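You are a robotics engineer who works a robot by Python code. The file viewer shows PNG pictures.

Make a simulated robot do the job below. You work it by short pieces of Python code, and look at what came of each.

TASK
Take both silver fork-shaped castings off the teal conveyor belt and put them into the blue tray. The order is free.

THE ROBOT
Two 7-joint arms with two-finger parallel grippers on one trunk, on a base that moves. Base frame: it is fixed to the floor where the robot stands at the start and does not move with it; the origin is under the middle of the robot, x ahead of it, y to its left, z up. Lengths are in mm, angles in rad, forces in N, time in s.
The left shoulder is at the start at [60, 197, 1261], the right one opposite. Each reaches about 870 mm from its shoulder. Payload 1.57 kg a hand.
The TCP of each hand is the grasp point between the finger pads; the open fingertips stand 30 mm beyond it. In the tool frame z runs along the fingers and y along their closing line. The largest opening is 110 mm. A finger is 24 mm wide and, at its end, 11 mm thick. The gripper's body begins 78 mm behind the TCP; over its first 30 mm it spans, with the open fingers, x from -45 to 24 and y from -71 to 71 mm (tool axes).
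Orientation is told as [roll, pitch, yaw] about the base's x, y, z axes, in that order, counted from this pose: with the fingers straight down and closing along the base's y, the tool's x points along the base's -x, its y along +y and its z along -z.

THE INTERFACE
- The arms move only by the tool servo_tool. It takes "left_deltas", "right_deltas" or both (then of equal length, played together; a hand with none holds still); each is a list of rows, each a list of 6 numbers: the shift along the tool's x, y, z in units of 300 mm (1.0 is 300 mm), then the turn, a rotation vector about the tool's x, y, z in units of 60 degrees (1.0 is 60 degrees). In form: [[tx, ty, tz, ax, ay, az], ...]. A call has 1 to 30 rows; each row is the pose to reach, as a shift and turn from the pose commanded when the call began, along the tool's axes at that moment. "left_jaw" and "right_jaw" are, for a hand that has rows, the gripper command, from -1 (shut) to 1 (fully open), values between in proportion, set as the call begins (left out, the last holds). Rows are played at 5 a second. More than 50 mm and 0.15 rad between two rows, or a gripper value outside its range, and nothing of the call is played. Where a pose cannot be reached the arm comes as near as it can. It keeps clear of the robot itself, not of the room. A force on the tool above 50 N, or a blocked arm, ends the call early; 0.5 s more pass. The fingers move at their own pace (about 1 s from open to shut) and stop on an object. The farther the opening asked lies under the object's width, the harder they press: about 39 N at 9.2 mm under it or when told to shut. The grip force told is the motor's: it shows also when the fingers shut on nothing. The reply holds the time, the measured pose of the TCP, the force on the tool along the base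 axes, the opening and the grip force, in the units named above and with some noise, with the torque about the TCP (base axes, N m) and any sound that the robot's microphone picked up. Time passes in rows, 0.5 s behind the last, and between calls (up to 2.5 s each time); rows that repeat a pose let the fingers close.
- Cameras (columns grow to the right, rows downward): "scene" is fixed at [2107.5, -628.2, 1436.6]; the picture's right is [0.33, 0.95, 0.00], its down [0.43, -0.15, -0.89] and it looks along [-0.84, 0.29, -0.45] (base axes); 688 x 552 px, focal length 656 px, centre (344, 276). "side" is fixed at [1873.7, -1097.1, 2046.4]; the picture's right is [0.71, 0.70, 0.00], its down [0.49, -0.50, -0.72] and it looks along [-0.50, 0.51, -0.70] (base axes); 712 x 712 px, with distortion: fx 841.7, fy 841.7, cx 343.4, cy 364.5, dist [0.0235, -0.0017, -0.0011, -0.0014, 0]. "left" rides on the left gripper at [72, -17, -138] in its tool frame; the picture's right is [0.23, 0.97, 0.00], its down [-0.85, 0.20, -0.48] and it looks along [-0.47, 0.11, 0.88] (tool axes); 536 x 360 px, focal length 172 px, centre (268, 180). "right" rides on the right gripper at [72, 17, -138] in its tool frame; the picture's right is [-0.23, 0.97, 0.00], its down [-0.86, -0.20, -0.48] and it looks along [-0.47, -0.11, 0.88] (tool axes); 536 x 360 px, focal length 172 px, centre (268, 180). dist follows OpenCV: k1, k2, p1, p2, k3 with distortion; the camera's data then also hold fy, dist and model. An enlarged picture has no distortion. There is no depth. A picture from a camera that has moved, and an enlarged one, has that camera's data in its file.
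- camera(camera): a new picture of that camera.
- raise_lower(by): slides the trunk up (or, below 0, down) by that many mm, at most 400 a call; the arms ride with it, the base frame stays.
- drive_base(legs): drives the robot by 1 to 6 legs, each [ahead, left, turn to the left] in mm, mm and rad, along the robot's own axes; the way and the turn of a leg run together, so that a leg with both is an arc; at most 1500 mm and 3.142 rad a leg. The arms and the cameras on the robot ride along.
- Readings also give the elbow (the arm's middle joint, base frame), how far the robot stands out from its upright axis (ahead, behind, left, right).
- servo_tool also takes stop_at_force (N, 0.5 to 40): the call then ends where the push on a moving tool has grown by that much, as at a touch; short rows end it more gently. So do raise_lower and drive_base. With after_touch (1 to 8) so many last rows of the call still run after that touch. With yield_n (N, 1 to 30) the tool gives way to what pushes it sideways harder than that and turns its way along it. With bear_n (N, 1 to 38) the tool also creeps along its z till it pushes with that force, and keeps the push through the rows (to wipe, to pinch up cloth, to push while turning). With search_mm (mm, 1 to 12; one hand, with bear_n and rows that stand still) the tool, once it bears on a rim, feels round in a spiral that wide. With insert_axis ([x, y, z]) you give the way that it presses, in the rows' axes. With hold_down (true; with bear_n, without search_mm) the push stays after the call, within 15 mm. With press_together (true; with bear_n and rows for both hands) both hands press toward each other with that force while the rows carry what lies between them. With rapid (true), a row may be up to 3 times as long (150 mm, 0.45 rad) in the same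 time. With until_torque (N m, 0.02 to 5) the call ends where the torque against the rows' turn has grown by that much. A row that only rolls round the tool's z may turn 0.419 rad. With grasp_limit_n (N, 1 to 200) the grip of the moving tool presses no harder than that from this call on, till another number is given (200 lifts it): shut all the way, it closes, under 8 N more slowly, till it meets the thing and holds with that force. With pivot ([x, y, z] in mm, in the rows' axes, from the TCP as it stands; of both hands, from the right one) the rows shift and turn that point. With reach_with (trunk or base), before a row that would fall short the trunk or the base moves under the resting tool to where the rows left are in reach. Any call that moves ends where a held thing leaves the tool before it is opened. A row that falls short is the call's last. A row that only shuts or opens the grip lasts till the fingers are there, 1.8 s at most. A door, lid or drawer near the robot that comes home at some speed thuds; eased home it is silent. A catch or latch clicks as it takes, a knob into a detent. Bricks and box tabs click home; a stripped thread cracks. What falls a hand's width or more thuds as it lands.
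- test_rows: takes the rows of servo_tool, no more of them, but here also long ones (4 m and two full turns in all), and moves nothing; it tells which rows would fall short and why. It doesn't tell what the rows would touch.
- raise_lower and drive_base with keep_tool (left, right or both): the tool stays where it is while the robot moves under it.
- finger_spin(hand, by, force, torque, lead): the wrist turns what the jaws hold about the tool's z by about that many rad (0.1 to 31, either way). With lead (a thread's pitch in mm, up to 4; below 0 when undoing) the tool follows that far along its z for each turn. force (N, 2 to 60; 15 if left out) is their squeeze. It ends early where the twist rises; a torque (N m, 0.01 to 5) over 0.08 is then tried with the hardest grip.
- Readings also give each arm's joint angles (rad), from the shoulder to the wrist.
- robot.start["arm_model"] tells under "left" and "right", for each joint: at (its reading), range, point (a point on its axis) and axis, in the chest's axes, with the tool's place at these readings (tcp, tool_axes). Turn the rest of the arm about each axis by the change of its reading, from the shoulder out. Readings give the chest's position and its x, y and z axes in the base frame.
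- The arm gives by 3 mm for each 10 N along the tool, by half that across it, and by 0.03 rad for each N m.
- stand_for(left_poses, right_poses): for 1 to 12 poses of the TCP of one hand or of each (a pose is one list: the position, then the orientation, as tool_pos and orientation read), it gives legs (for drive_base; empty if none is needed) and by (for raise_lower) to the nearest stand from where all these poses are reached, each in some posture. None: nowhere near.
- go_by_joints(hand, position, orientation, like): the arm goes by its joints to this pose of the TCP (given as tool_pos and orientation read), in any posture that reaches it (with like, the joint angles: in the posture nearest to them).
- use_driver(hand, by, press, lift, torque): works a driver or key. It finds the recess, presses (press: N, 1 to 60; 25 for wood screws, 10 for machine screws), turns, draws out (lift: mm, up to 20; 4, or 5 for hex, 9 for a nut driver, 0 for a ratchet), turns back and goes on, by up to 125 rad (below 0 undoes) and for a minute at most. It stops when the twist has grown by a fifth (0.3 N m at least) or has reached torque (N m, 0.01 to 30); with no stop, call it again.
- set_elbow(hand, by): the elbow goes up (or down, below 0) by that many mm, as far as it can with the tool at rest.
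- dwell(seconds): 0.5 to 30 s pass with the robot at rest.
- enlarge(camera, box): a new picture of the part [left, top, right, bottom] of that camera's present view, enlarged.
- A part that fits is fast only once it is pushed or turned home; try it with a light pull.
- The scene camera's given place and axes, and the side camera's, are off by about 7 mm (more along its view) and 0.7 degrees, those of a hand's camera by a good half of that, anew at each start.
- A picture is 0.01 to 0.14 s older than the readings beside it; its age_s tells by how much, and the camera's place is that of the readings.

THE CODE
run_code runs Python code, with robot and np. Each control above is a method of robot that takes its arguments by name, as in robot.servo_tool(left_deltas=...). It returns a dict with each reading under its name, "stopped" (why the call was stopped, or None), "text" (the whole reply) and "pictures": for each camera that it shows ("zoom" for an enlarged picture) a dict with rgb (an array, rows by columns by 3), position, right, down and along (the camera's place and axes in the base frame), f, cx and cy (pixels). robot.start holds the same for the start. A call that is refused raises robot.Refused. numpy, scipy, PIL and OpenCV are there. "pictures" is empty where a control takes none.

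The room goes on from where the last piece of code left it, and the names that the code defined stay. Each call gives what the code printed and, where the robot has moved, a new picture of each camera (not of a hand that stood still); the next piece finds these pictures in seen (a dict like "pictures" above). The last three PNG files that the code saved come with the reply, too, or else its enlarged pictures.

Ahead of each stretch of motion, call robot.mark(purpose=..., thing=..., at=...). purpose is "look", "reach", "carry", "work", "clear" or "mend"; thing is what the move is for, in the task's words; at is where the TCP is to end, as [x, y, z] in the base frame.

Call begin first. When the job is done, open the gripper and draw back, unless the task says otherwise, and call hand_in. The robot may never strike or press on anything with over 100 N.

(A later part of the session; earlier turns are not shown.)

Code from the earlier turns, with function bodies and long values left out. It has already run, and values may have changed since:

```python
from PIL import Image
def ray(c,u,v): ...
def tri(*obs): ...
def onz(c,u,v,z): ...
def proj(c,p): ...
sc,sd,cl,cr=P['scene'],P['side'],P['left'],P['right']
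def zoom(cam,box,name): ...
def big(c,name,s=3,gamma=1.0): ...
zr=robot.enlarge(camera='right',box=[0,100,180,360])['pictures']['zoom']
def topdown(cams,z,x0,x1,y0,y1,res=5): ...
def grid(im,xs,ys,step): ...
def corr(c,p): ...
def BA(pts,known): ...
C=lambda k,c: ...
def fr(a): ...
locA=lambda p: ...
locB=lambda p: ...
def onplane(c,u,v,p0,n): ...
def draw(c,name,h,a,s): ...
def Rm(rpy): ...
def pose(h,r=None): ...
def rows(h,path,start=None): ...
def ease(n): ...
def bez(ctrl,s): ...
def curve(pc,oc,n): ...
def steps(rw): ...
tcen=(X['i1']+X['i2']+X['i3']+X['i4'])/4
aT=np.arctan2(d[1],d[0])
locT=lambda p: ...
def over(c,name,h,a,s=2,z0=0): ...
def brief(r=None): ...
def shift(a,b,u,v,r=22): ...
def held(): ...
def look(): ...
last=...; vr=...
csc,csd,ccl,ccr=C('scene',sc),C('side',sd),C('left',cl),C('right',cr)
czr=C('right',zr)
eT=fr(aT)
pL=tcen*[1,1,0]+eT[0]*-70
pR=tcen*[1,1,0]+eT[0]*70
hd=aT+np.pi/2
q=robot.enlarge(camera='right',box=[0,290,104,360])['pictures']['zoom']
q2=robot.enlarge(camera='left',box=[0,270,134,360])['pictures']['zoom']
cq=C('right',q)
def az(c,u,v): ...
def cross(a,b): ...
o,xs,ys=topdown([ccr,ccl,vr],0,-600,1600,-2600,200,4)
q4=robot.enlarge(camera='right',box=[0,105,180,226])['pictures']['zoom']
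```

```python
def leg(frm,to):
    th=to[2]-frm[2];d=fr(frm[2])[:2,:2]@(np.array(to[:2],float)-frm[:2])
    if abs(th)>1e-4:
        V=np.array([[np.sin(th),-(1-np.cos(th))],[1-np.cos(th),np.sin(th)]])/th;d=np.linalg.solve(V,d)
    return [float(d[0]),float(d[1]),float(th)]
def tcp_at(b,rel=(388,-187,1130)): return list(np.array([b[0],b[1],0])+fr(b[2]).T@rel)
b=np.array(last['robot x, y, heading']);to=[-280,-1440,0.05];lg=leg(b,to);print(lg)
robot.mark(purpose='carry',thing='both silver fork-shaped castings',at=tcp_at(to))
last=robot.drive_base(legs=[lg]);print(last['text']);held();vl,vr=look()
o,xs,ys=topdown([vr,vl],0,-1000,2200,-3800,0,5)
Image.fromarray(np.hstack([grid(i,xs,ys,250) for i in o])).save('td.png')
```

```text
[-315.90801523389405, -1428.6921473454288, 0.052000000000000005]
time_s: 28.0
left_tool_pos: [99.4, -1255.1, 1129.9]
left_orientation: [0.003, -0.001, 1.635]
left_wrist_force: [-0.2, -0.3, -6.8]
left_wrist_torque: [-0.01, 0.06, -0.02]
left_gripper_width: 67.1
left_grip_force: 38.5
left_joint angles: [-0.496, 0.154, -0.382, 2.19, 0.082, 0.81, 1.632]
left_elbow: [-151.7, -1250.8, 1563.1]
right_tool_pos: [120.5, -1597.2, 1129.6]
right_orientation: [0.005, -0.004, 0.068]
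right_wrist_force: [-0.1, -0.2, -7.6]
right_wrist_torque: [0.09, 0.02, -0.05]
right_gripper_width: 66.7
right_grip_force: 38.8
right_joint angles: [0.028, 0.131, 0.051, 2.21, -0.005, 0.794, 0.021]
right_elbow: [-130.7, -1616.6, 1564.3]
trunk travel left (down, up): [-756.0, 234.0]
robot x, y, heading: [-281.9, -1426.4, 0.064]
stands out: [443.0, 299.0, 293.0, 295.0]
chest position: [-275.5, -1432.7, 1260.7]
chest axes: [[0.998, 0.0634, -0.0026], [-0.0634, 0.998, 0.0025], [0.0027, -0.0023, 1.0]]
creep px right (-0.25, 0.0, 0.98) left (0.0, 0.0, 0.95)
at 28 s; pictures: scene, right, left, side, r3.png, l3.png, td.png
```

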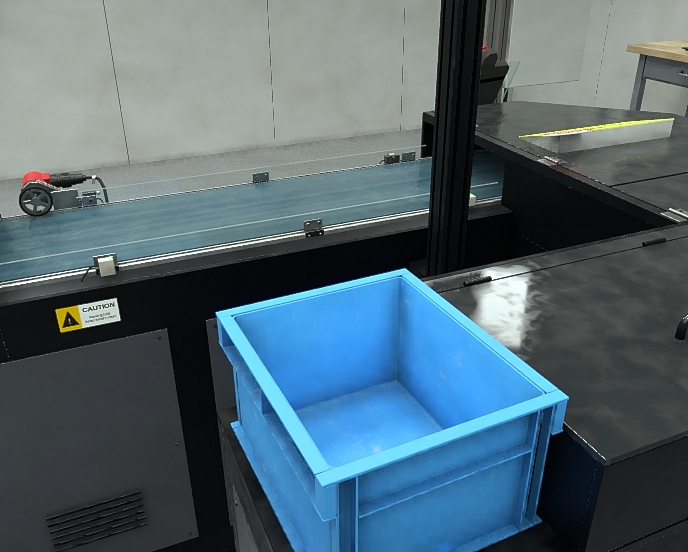

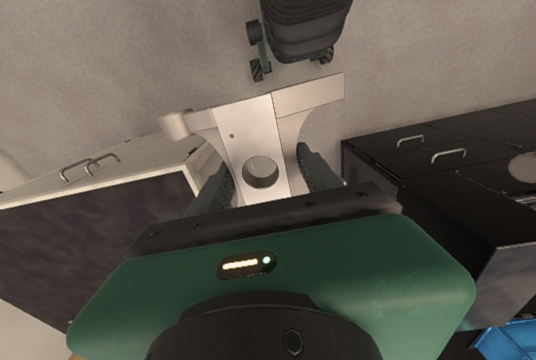

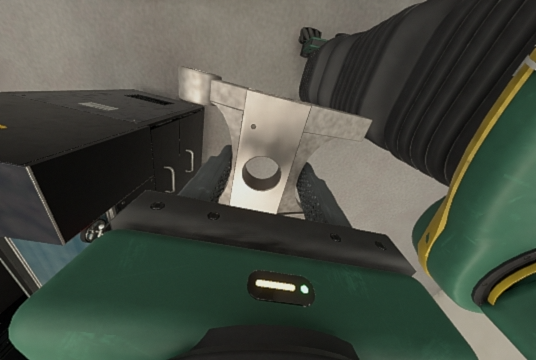

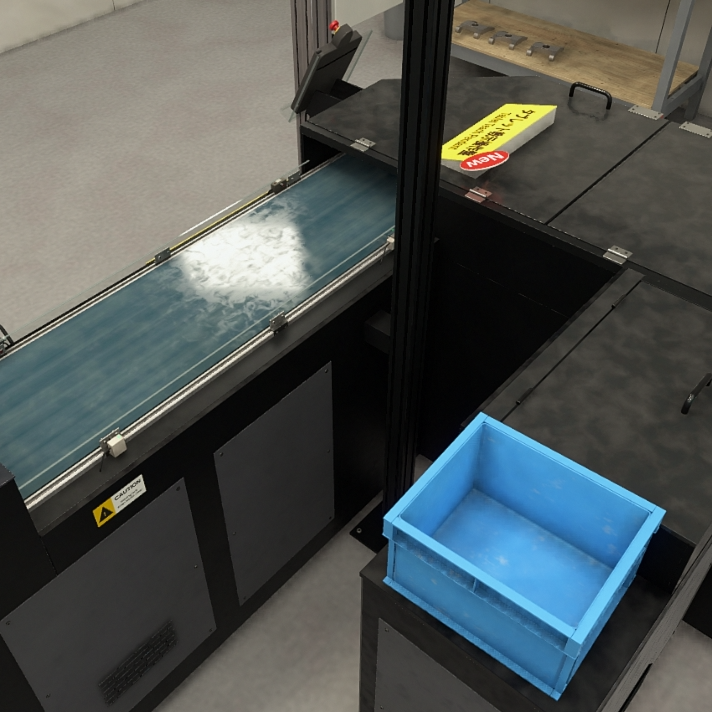

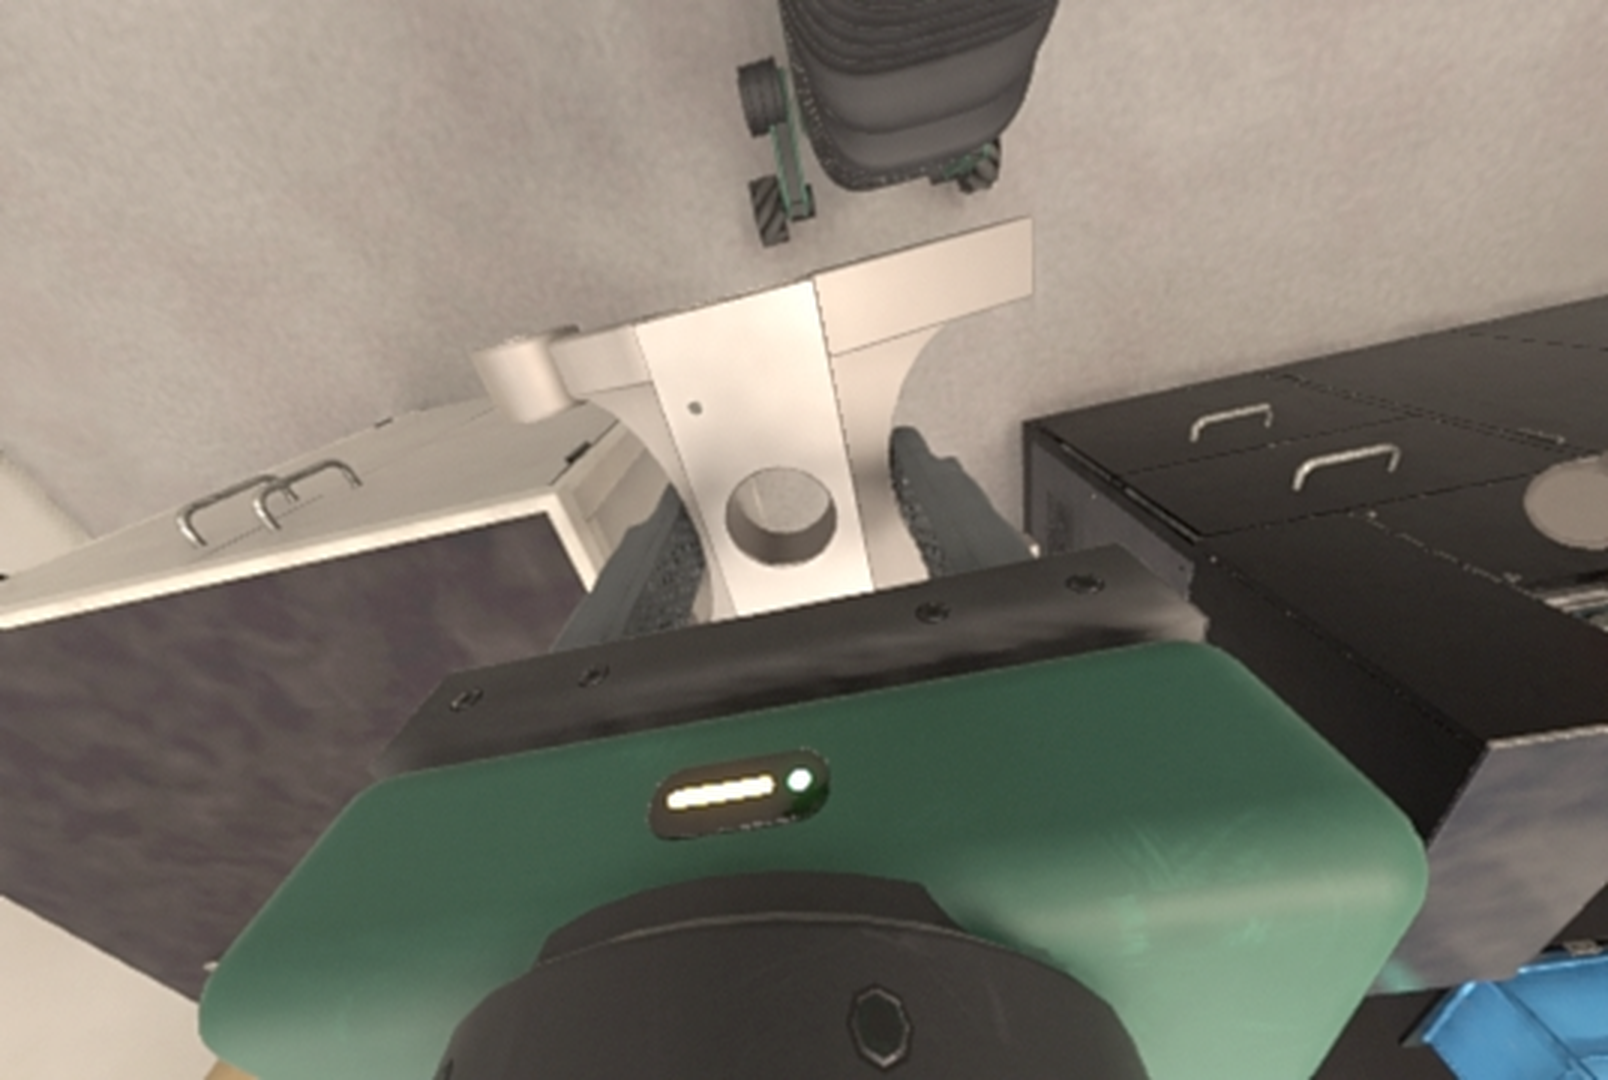

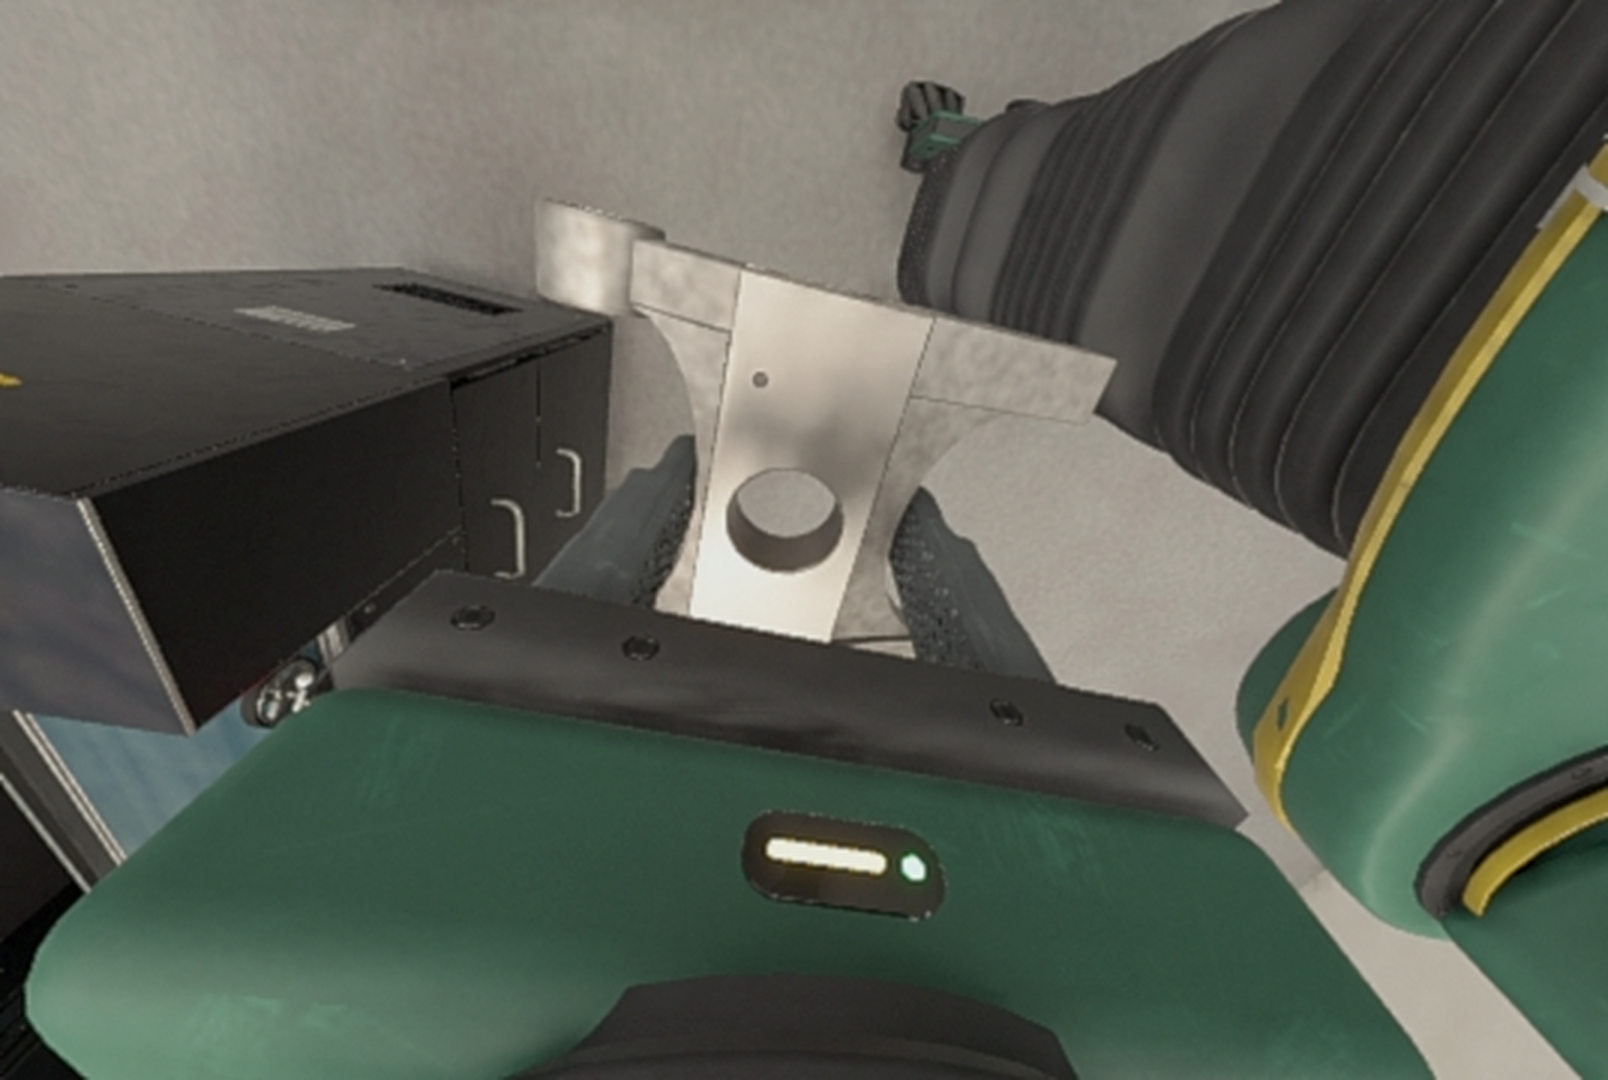

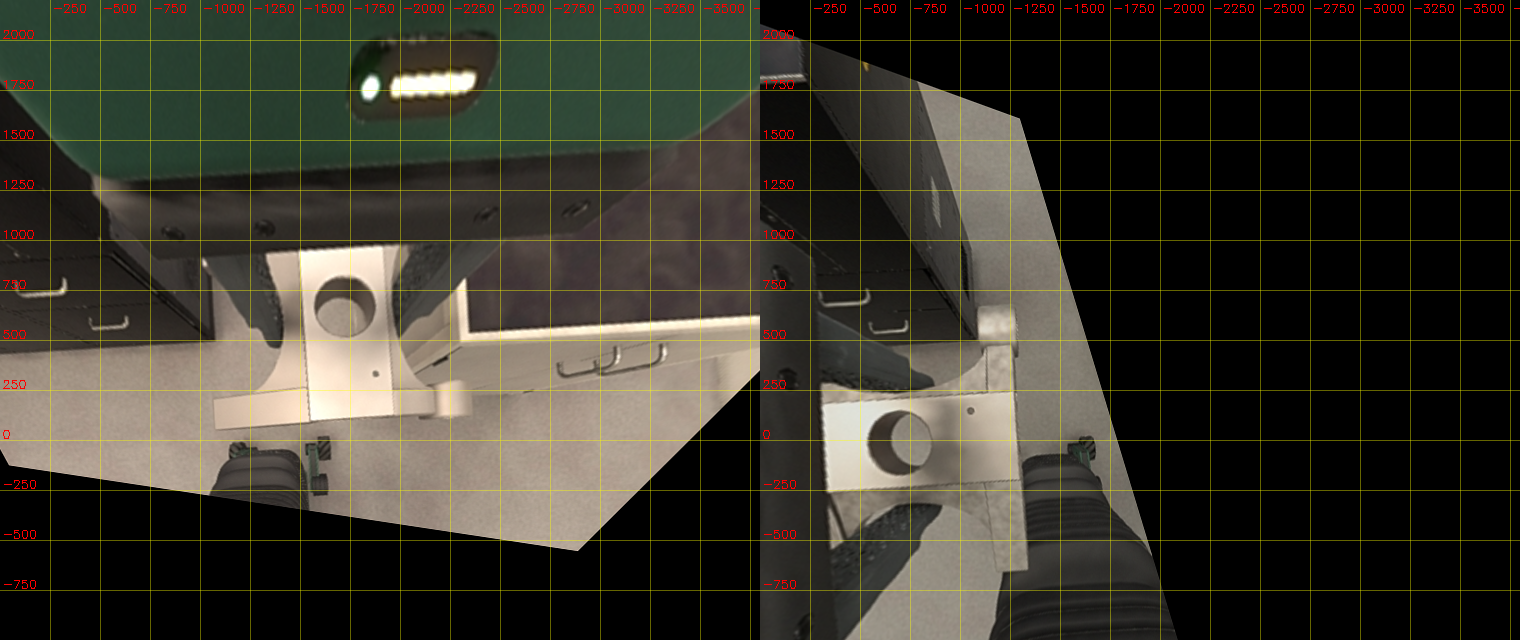

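```python
print('conv end floor',onz(vl,612/3,320/3,0),onz(vl,398/3,268/3,0),onz(vr,1023/3,423/3,0))
print('cover corner',tri((vl,80/3,497/3),(vr,1487/3,742/3)))
print('cover other',onz(vl,0,487/3,988),onz(vl,190/3,735/3,988),onz(vr,1425/3,850/3,988))
for z in (750,800,850):print(z,onz(vr,556/3,487/3,z),onz(vr,597/3,577/3,z),onz(vr,0,605/3,z),onz(vr,0,895/3,z),onz(vr,200/3,1000/3,z))
w1=robot.enlarge(camera='right',box=[150,120,290,214])['pictures']['zoom'];big(w1,'w1',2,.9)
w2=robot.enlarge(camera='right',box=[0,270,134,360])['pictures']['zoom'];big(w2,'w2',2,.9)
w3=robot.enlarge(camera='left',box=[0,0,220,148])['pictures']['zoom'];big(w3,'w3',2,.7)
```

```text
conv end floor [  500.3 -1079.6     0. ] [  958.9 -1050.      0. ] [  506.5 -1068.1     0. ]
cover corner (array([  472.5, -1093.7,  1002.9]), [0.9, 0.9])
cover other [  536.6 -1074.    988. ] [ 483.6 -870.8  988. ] [  654.5 -1052.9   988. ]
750 [  227.5 -1873.7   750. ] [  345.8 -1870.3   750. ] [  264.2 -2582.1   750. ] [  806.1 -3127.    750. ] [ 1240.5 -3082.7   750. ]
800 [  210.6 -1846.    800. ] [  317.7 -1842.9   800. ] [  243.8 -2486.7   800. ] [  733.9 -2979.5   800. ] [ 1126.7 -2939.4   800. ]
850 [  193.7 -1818.3   850. ] [  289.5 -1815.6   850. ] [  223.4 -2391.3   850. ] [  661.7 -2832.    850. ] [ 1013.  -2796.2   850. ]
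at 28 s; pictures: w1.png, w2.png, w3.png
```

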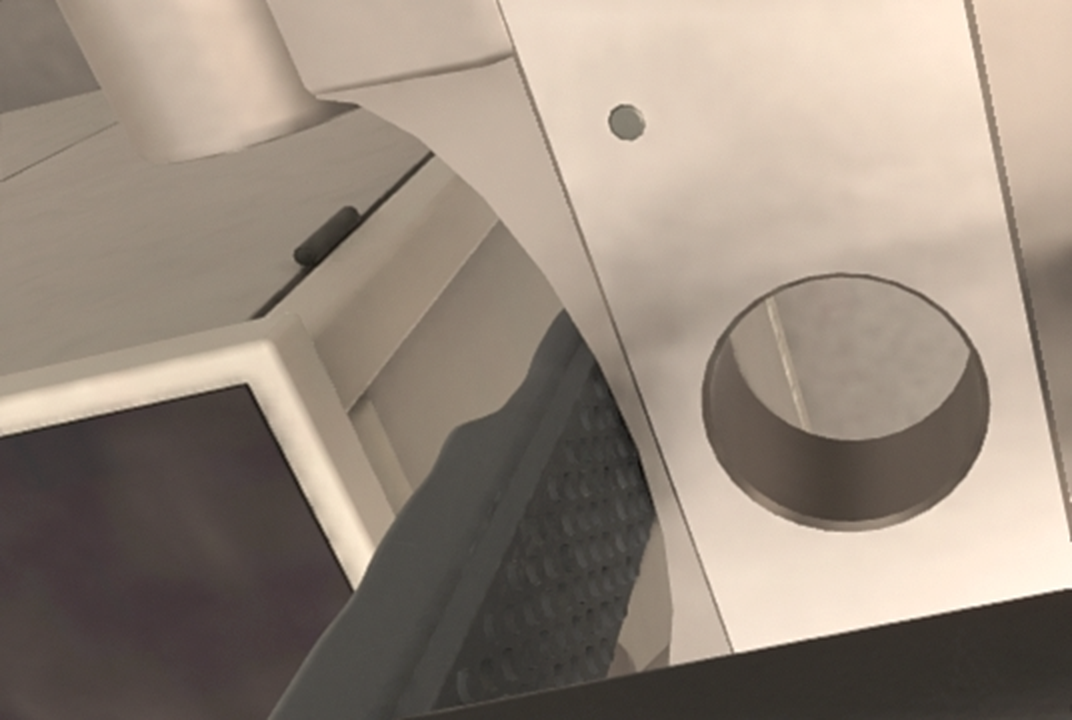

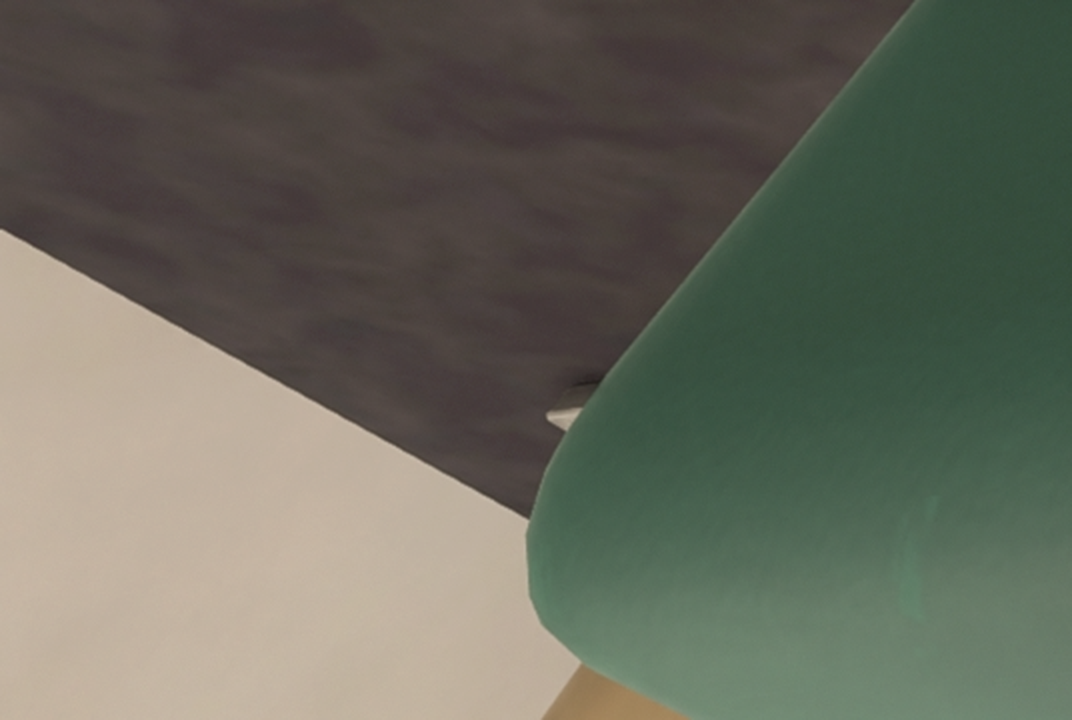

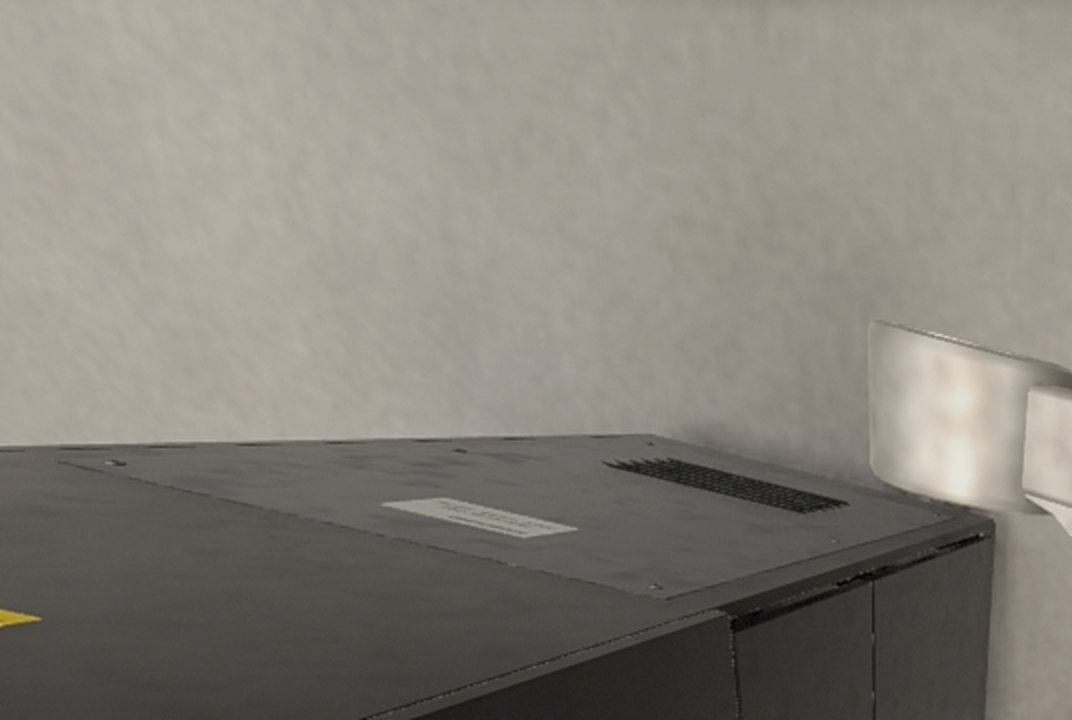

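```python
cw1=C('right',w1);print('rail',onz(cw1,775/2,300/2,40),onz(cw1,812/2,428/2,40))
print('wheel outer',[ (fr(.064)@(onz(vr,u/3,v/3,60)-[-281.9,-1426.4,0])).round() for u,v in [(738,70),(750,180),(762,245)]])
cy=lambda x:-1424+0.06*(x-700)
b=np.array(last['robot x, y, heading']);w=[np.array([120,cy(120),0.06]),np.array([900,cy(900),0.06])]
lg=[leg(b,w[0]),leg(w[0],w[1])];print(lg)
robot.mark(purpose='carry',thing='both silver fork-shaped castings',at=tcp_at(w[1]))
last=robot.drive_base(legs=lg);brief();held();vl,vr=look()
o,xs,ys=topdown([vr,vl],0,200,3400,-3000,0,4)
Image.fromarray(np.hstack([grid(i,xs,ys,250) for i in o])).save('td.png')
```

```text
rail [  524.2 -1763.3    40. ] [  672.2 -1754.1    40. ]
wheel outer [array([  17., -206.,   60.]), array([ 178., -228.,   60.]), array([ 289., -234.,   60.])]
[[399.1205484145354, -57.23962436937572, -0.0040000000000000036], [781.4027366526973, -0.05613978499927624, 0.0]]
stopped None t 34.5 base [896.2, -1425.3, 0.056] out [442.0, 327.0, 291.0, 293.0]
left [1273.1, -1247.9, 1130.8] [0.002, 0.002, 1.627] [-0.2, -0.1, -6.1] [0.02, 0.02, -0.02] 67.1 38.2
right [1293.6, -1588.3, 1130.1] [0.002, -0.005, 0.061] [-0.4, 0.8, -7.2] [-0.01, 0.01, -0.01] 66.7 38.5
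creep px right (0.0, 0.0, 0.98) left (0.0, 0.0, 0.98)
at 34 s; pictures: scene, right, left, side, r3.png, l3.png, td.png
```

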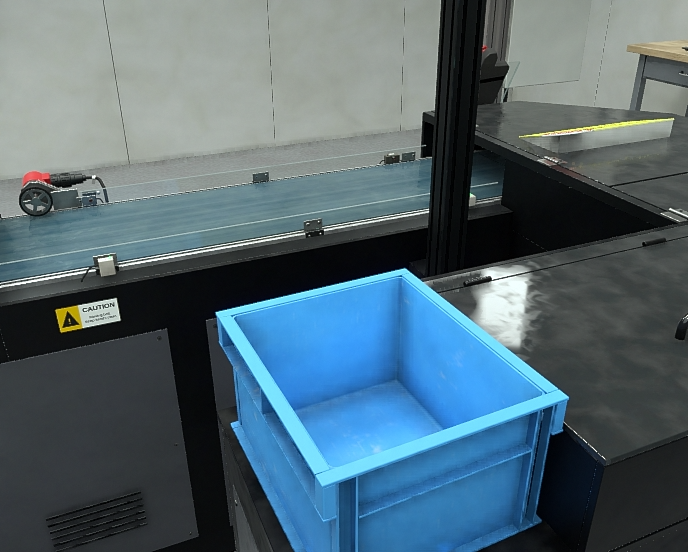

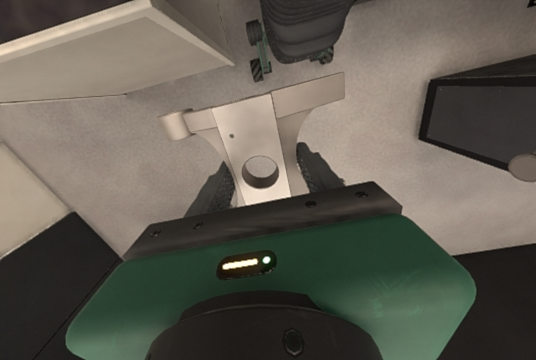

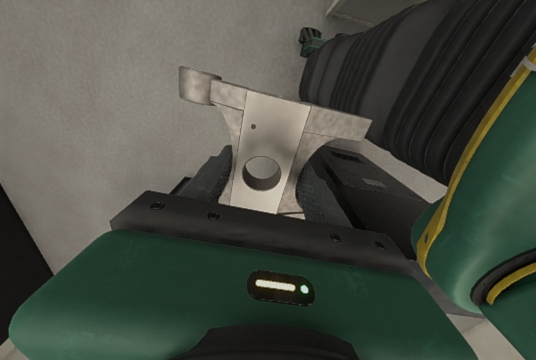

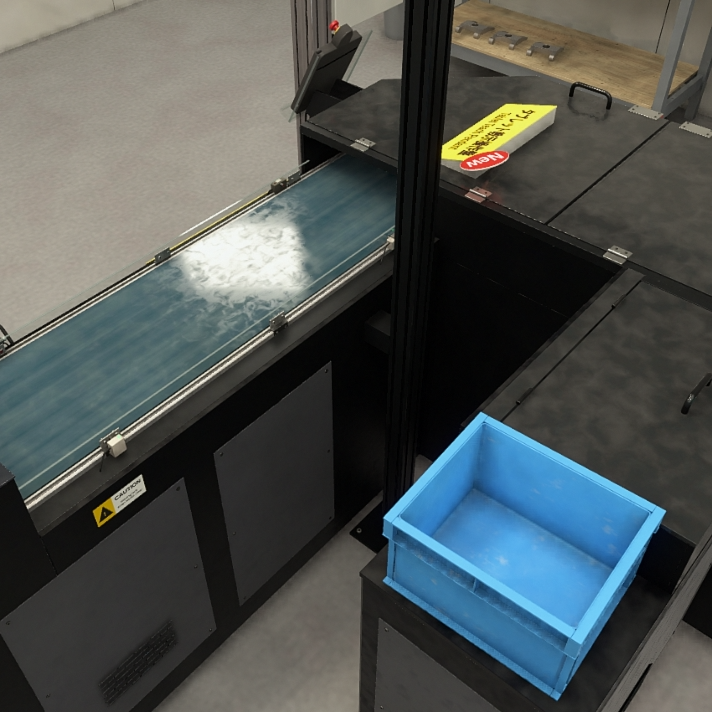

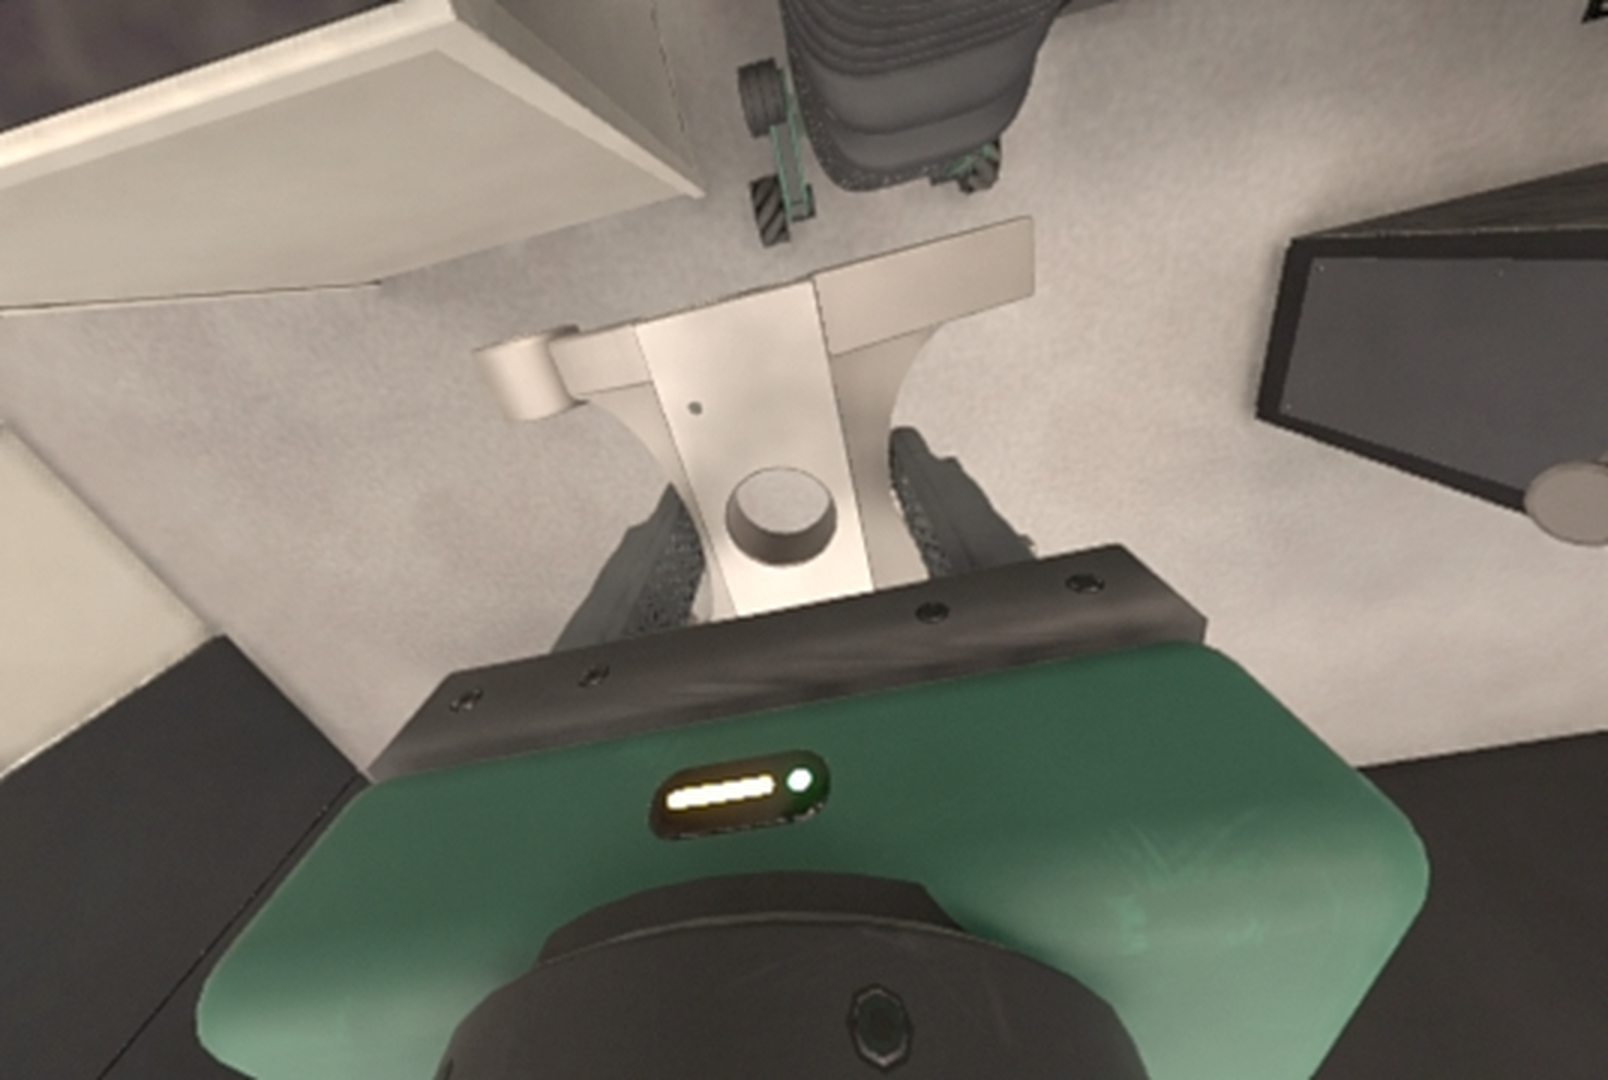

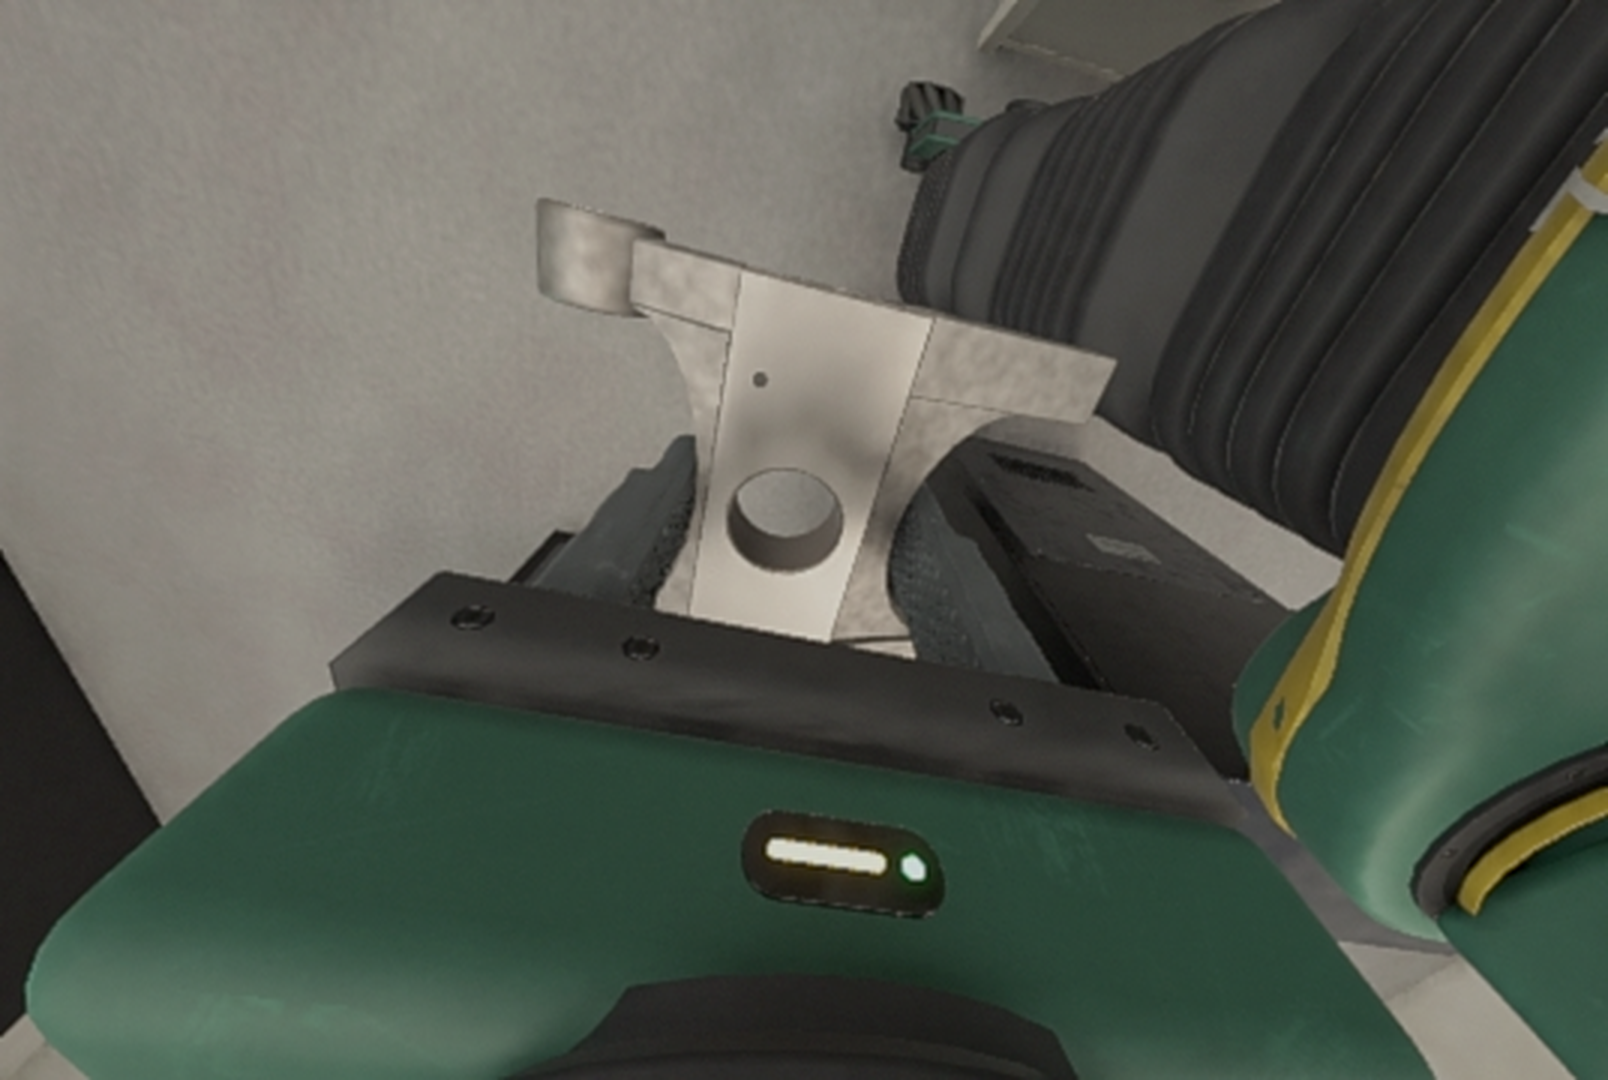

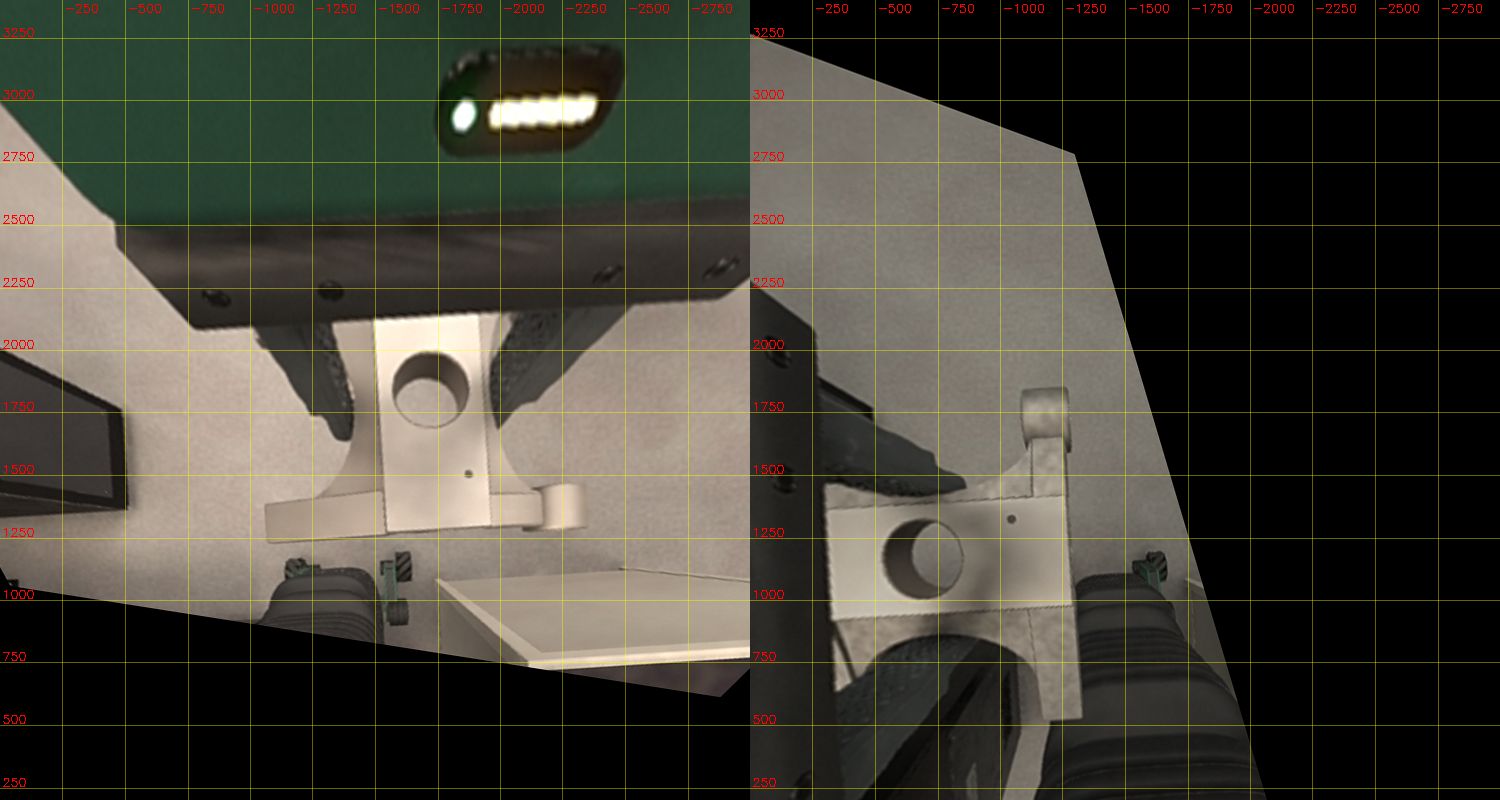

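```python
b=np.array(last['robot x, y, heading']);fin=tcen[:2]-eT[1][:2]*580
w=[np.array([1300,-1392,0.06]),np.array([fin[0],fin[1],hd])];lg=[leg(b,w[0]),leg(w[0],w[1])];print(w,lg)
obs={'cab':(1090,-1735),'conv':(960,-1062),'st1':(1357,-540),'st2':(1770,-515)}
p=b.copy();mn={k:1e9 for k in obs}
for l in lg:
    for i in range(200):
        p[:2]+=fr(p[2]+l[2]/400)[:2,:2].T@np.array(l[:2])/200;p[2]+=l[2]/200
        for k,o in obs.items():
            q_=abs(fr(p[2])[:2,:2]@(np.array(o)-p[:2]))-[300,250];mn[k]=min(mn[k],np.linalg.norm(np.maximum(q_,0)))
print(p,mn)
if min(mn.values())>60:
    robot.mark(purpose='carry',thing='both silver fork-shaped castings',at=tcp_at(w[1]))
    last=robot.drive_base(legs=lg);brief();held();vl,vr=look()
```

```text
[array([ 1300.  , -1392.  ,     0.06]), array([1597.564, -958.918,    1.673])] [[405.0515861235574, 9.836740486841737, 0.003999999999999997], [584.0254648304949, 59.85946983053845, 1.613304722981543]]
[1597.565 -958.917    1.673] {'cab': np.float64(52.21342416129345), 'conv': np.float64(100.19098807787975), 'st1': np.float64(141.33465157979998), 'st2': np.float64(123.94155453472172)}
at 34 s; pictures: none, as the robot has not moved
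```

```python
w=[np.array([1400,-1375,0.06]),np.array([fin[0],fin[1],hd])];lg=[leg(b,w[0]),leg(w[0],w[1])];print(w,lg)
p=b.copy();mn={k:1e9 for k in obs}
for l in lg:
    for i in range(200):
        p[:2]+=fr(p[2]+l[2]/400)[:2,:2].T@np.array(l[:2])/200;p[2]+=l[2]/200
        for k,o in obs.items():
            q_=abs(fr(p[2])[:2,:2]@(np.array(o)-p[:2]))-[300,250];mn[k]=min(mn[k],np.linalg.norm(np.maximum(q_,0)))
print(p,mn)
if min(mn.values())>60:
    robot.mark(purpose='carry',thing='both silver fork-shaped castings',at=tcp_at(w[1]))
    last=robot.drive_base(legs=lg);brief();held();vl,vr=look()
```

```text
[array([ 1400.  , -1375.  ,     0.06]), array([1597.564, -958.918,    1.673])] [[505.86894775754104, 21.011413271321672, 0.003999999999999997], [497.2179587872225, 132.71892333149566, 1.613304722981543]]
[1597.565 -958.917    1.673] {'cab': np.float64(70.1702007354532), 'conv': np.float64(93.42396209100468), 'st1': np.float64(141.33466968475028), 'st2': np.float64(123.94157263967196)}
stopped None t 41.8 base [1599.4, -951.2, 1.677] out [444.0, 330.0, 306.0, 307.0]
left [1412.5, -583.8, 1129.7] [0.004, 0.0, -3.035] [-0.4, -0.6, -7.0] [-0.01, 0.0, -0.02] 67.1 38.8
right [1752.6, -547.1, 1128.6] [0.004, -0.001, 1.68] [0.4, -0.3, -7.1] [-0.02, 0.0, 0.01] 66.7 38.5
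creep px right (0.0, 0.0, 0.98) left (0.0, -0.25, 0.98)
at 42 s; pictures: scene, right, left, side, r3.png, l3.png
```

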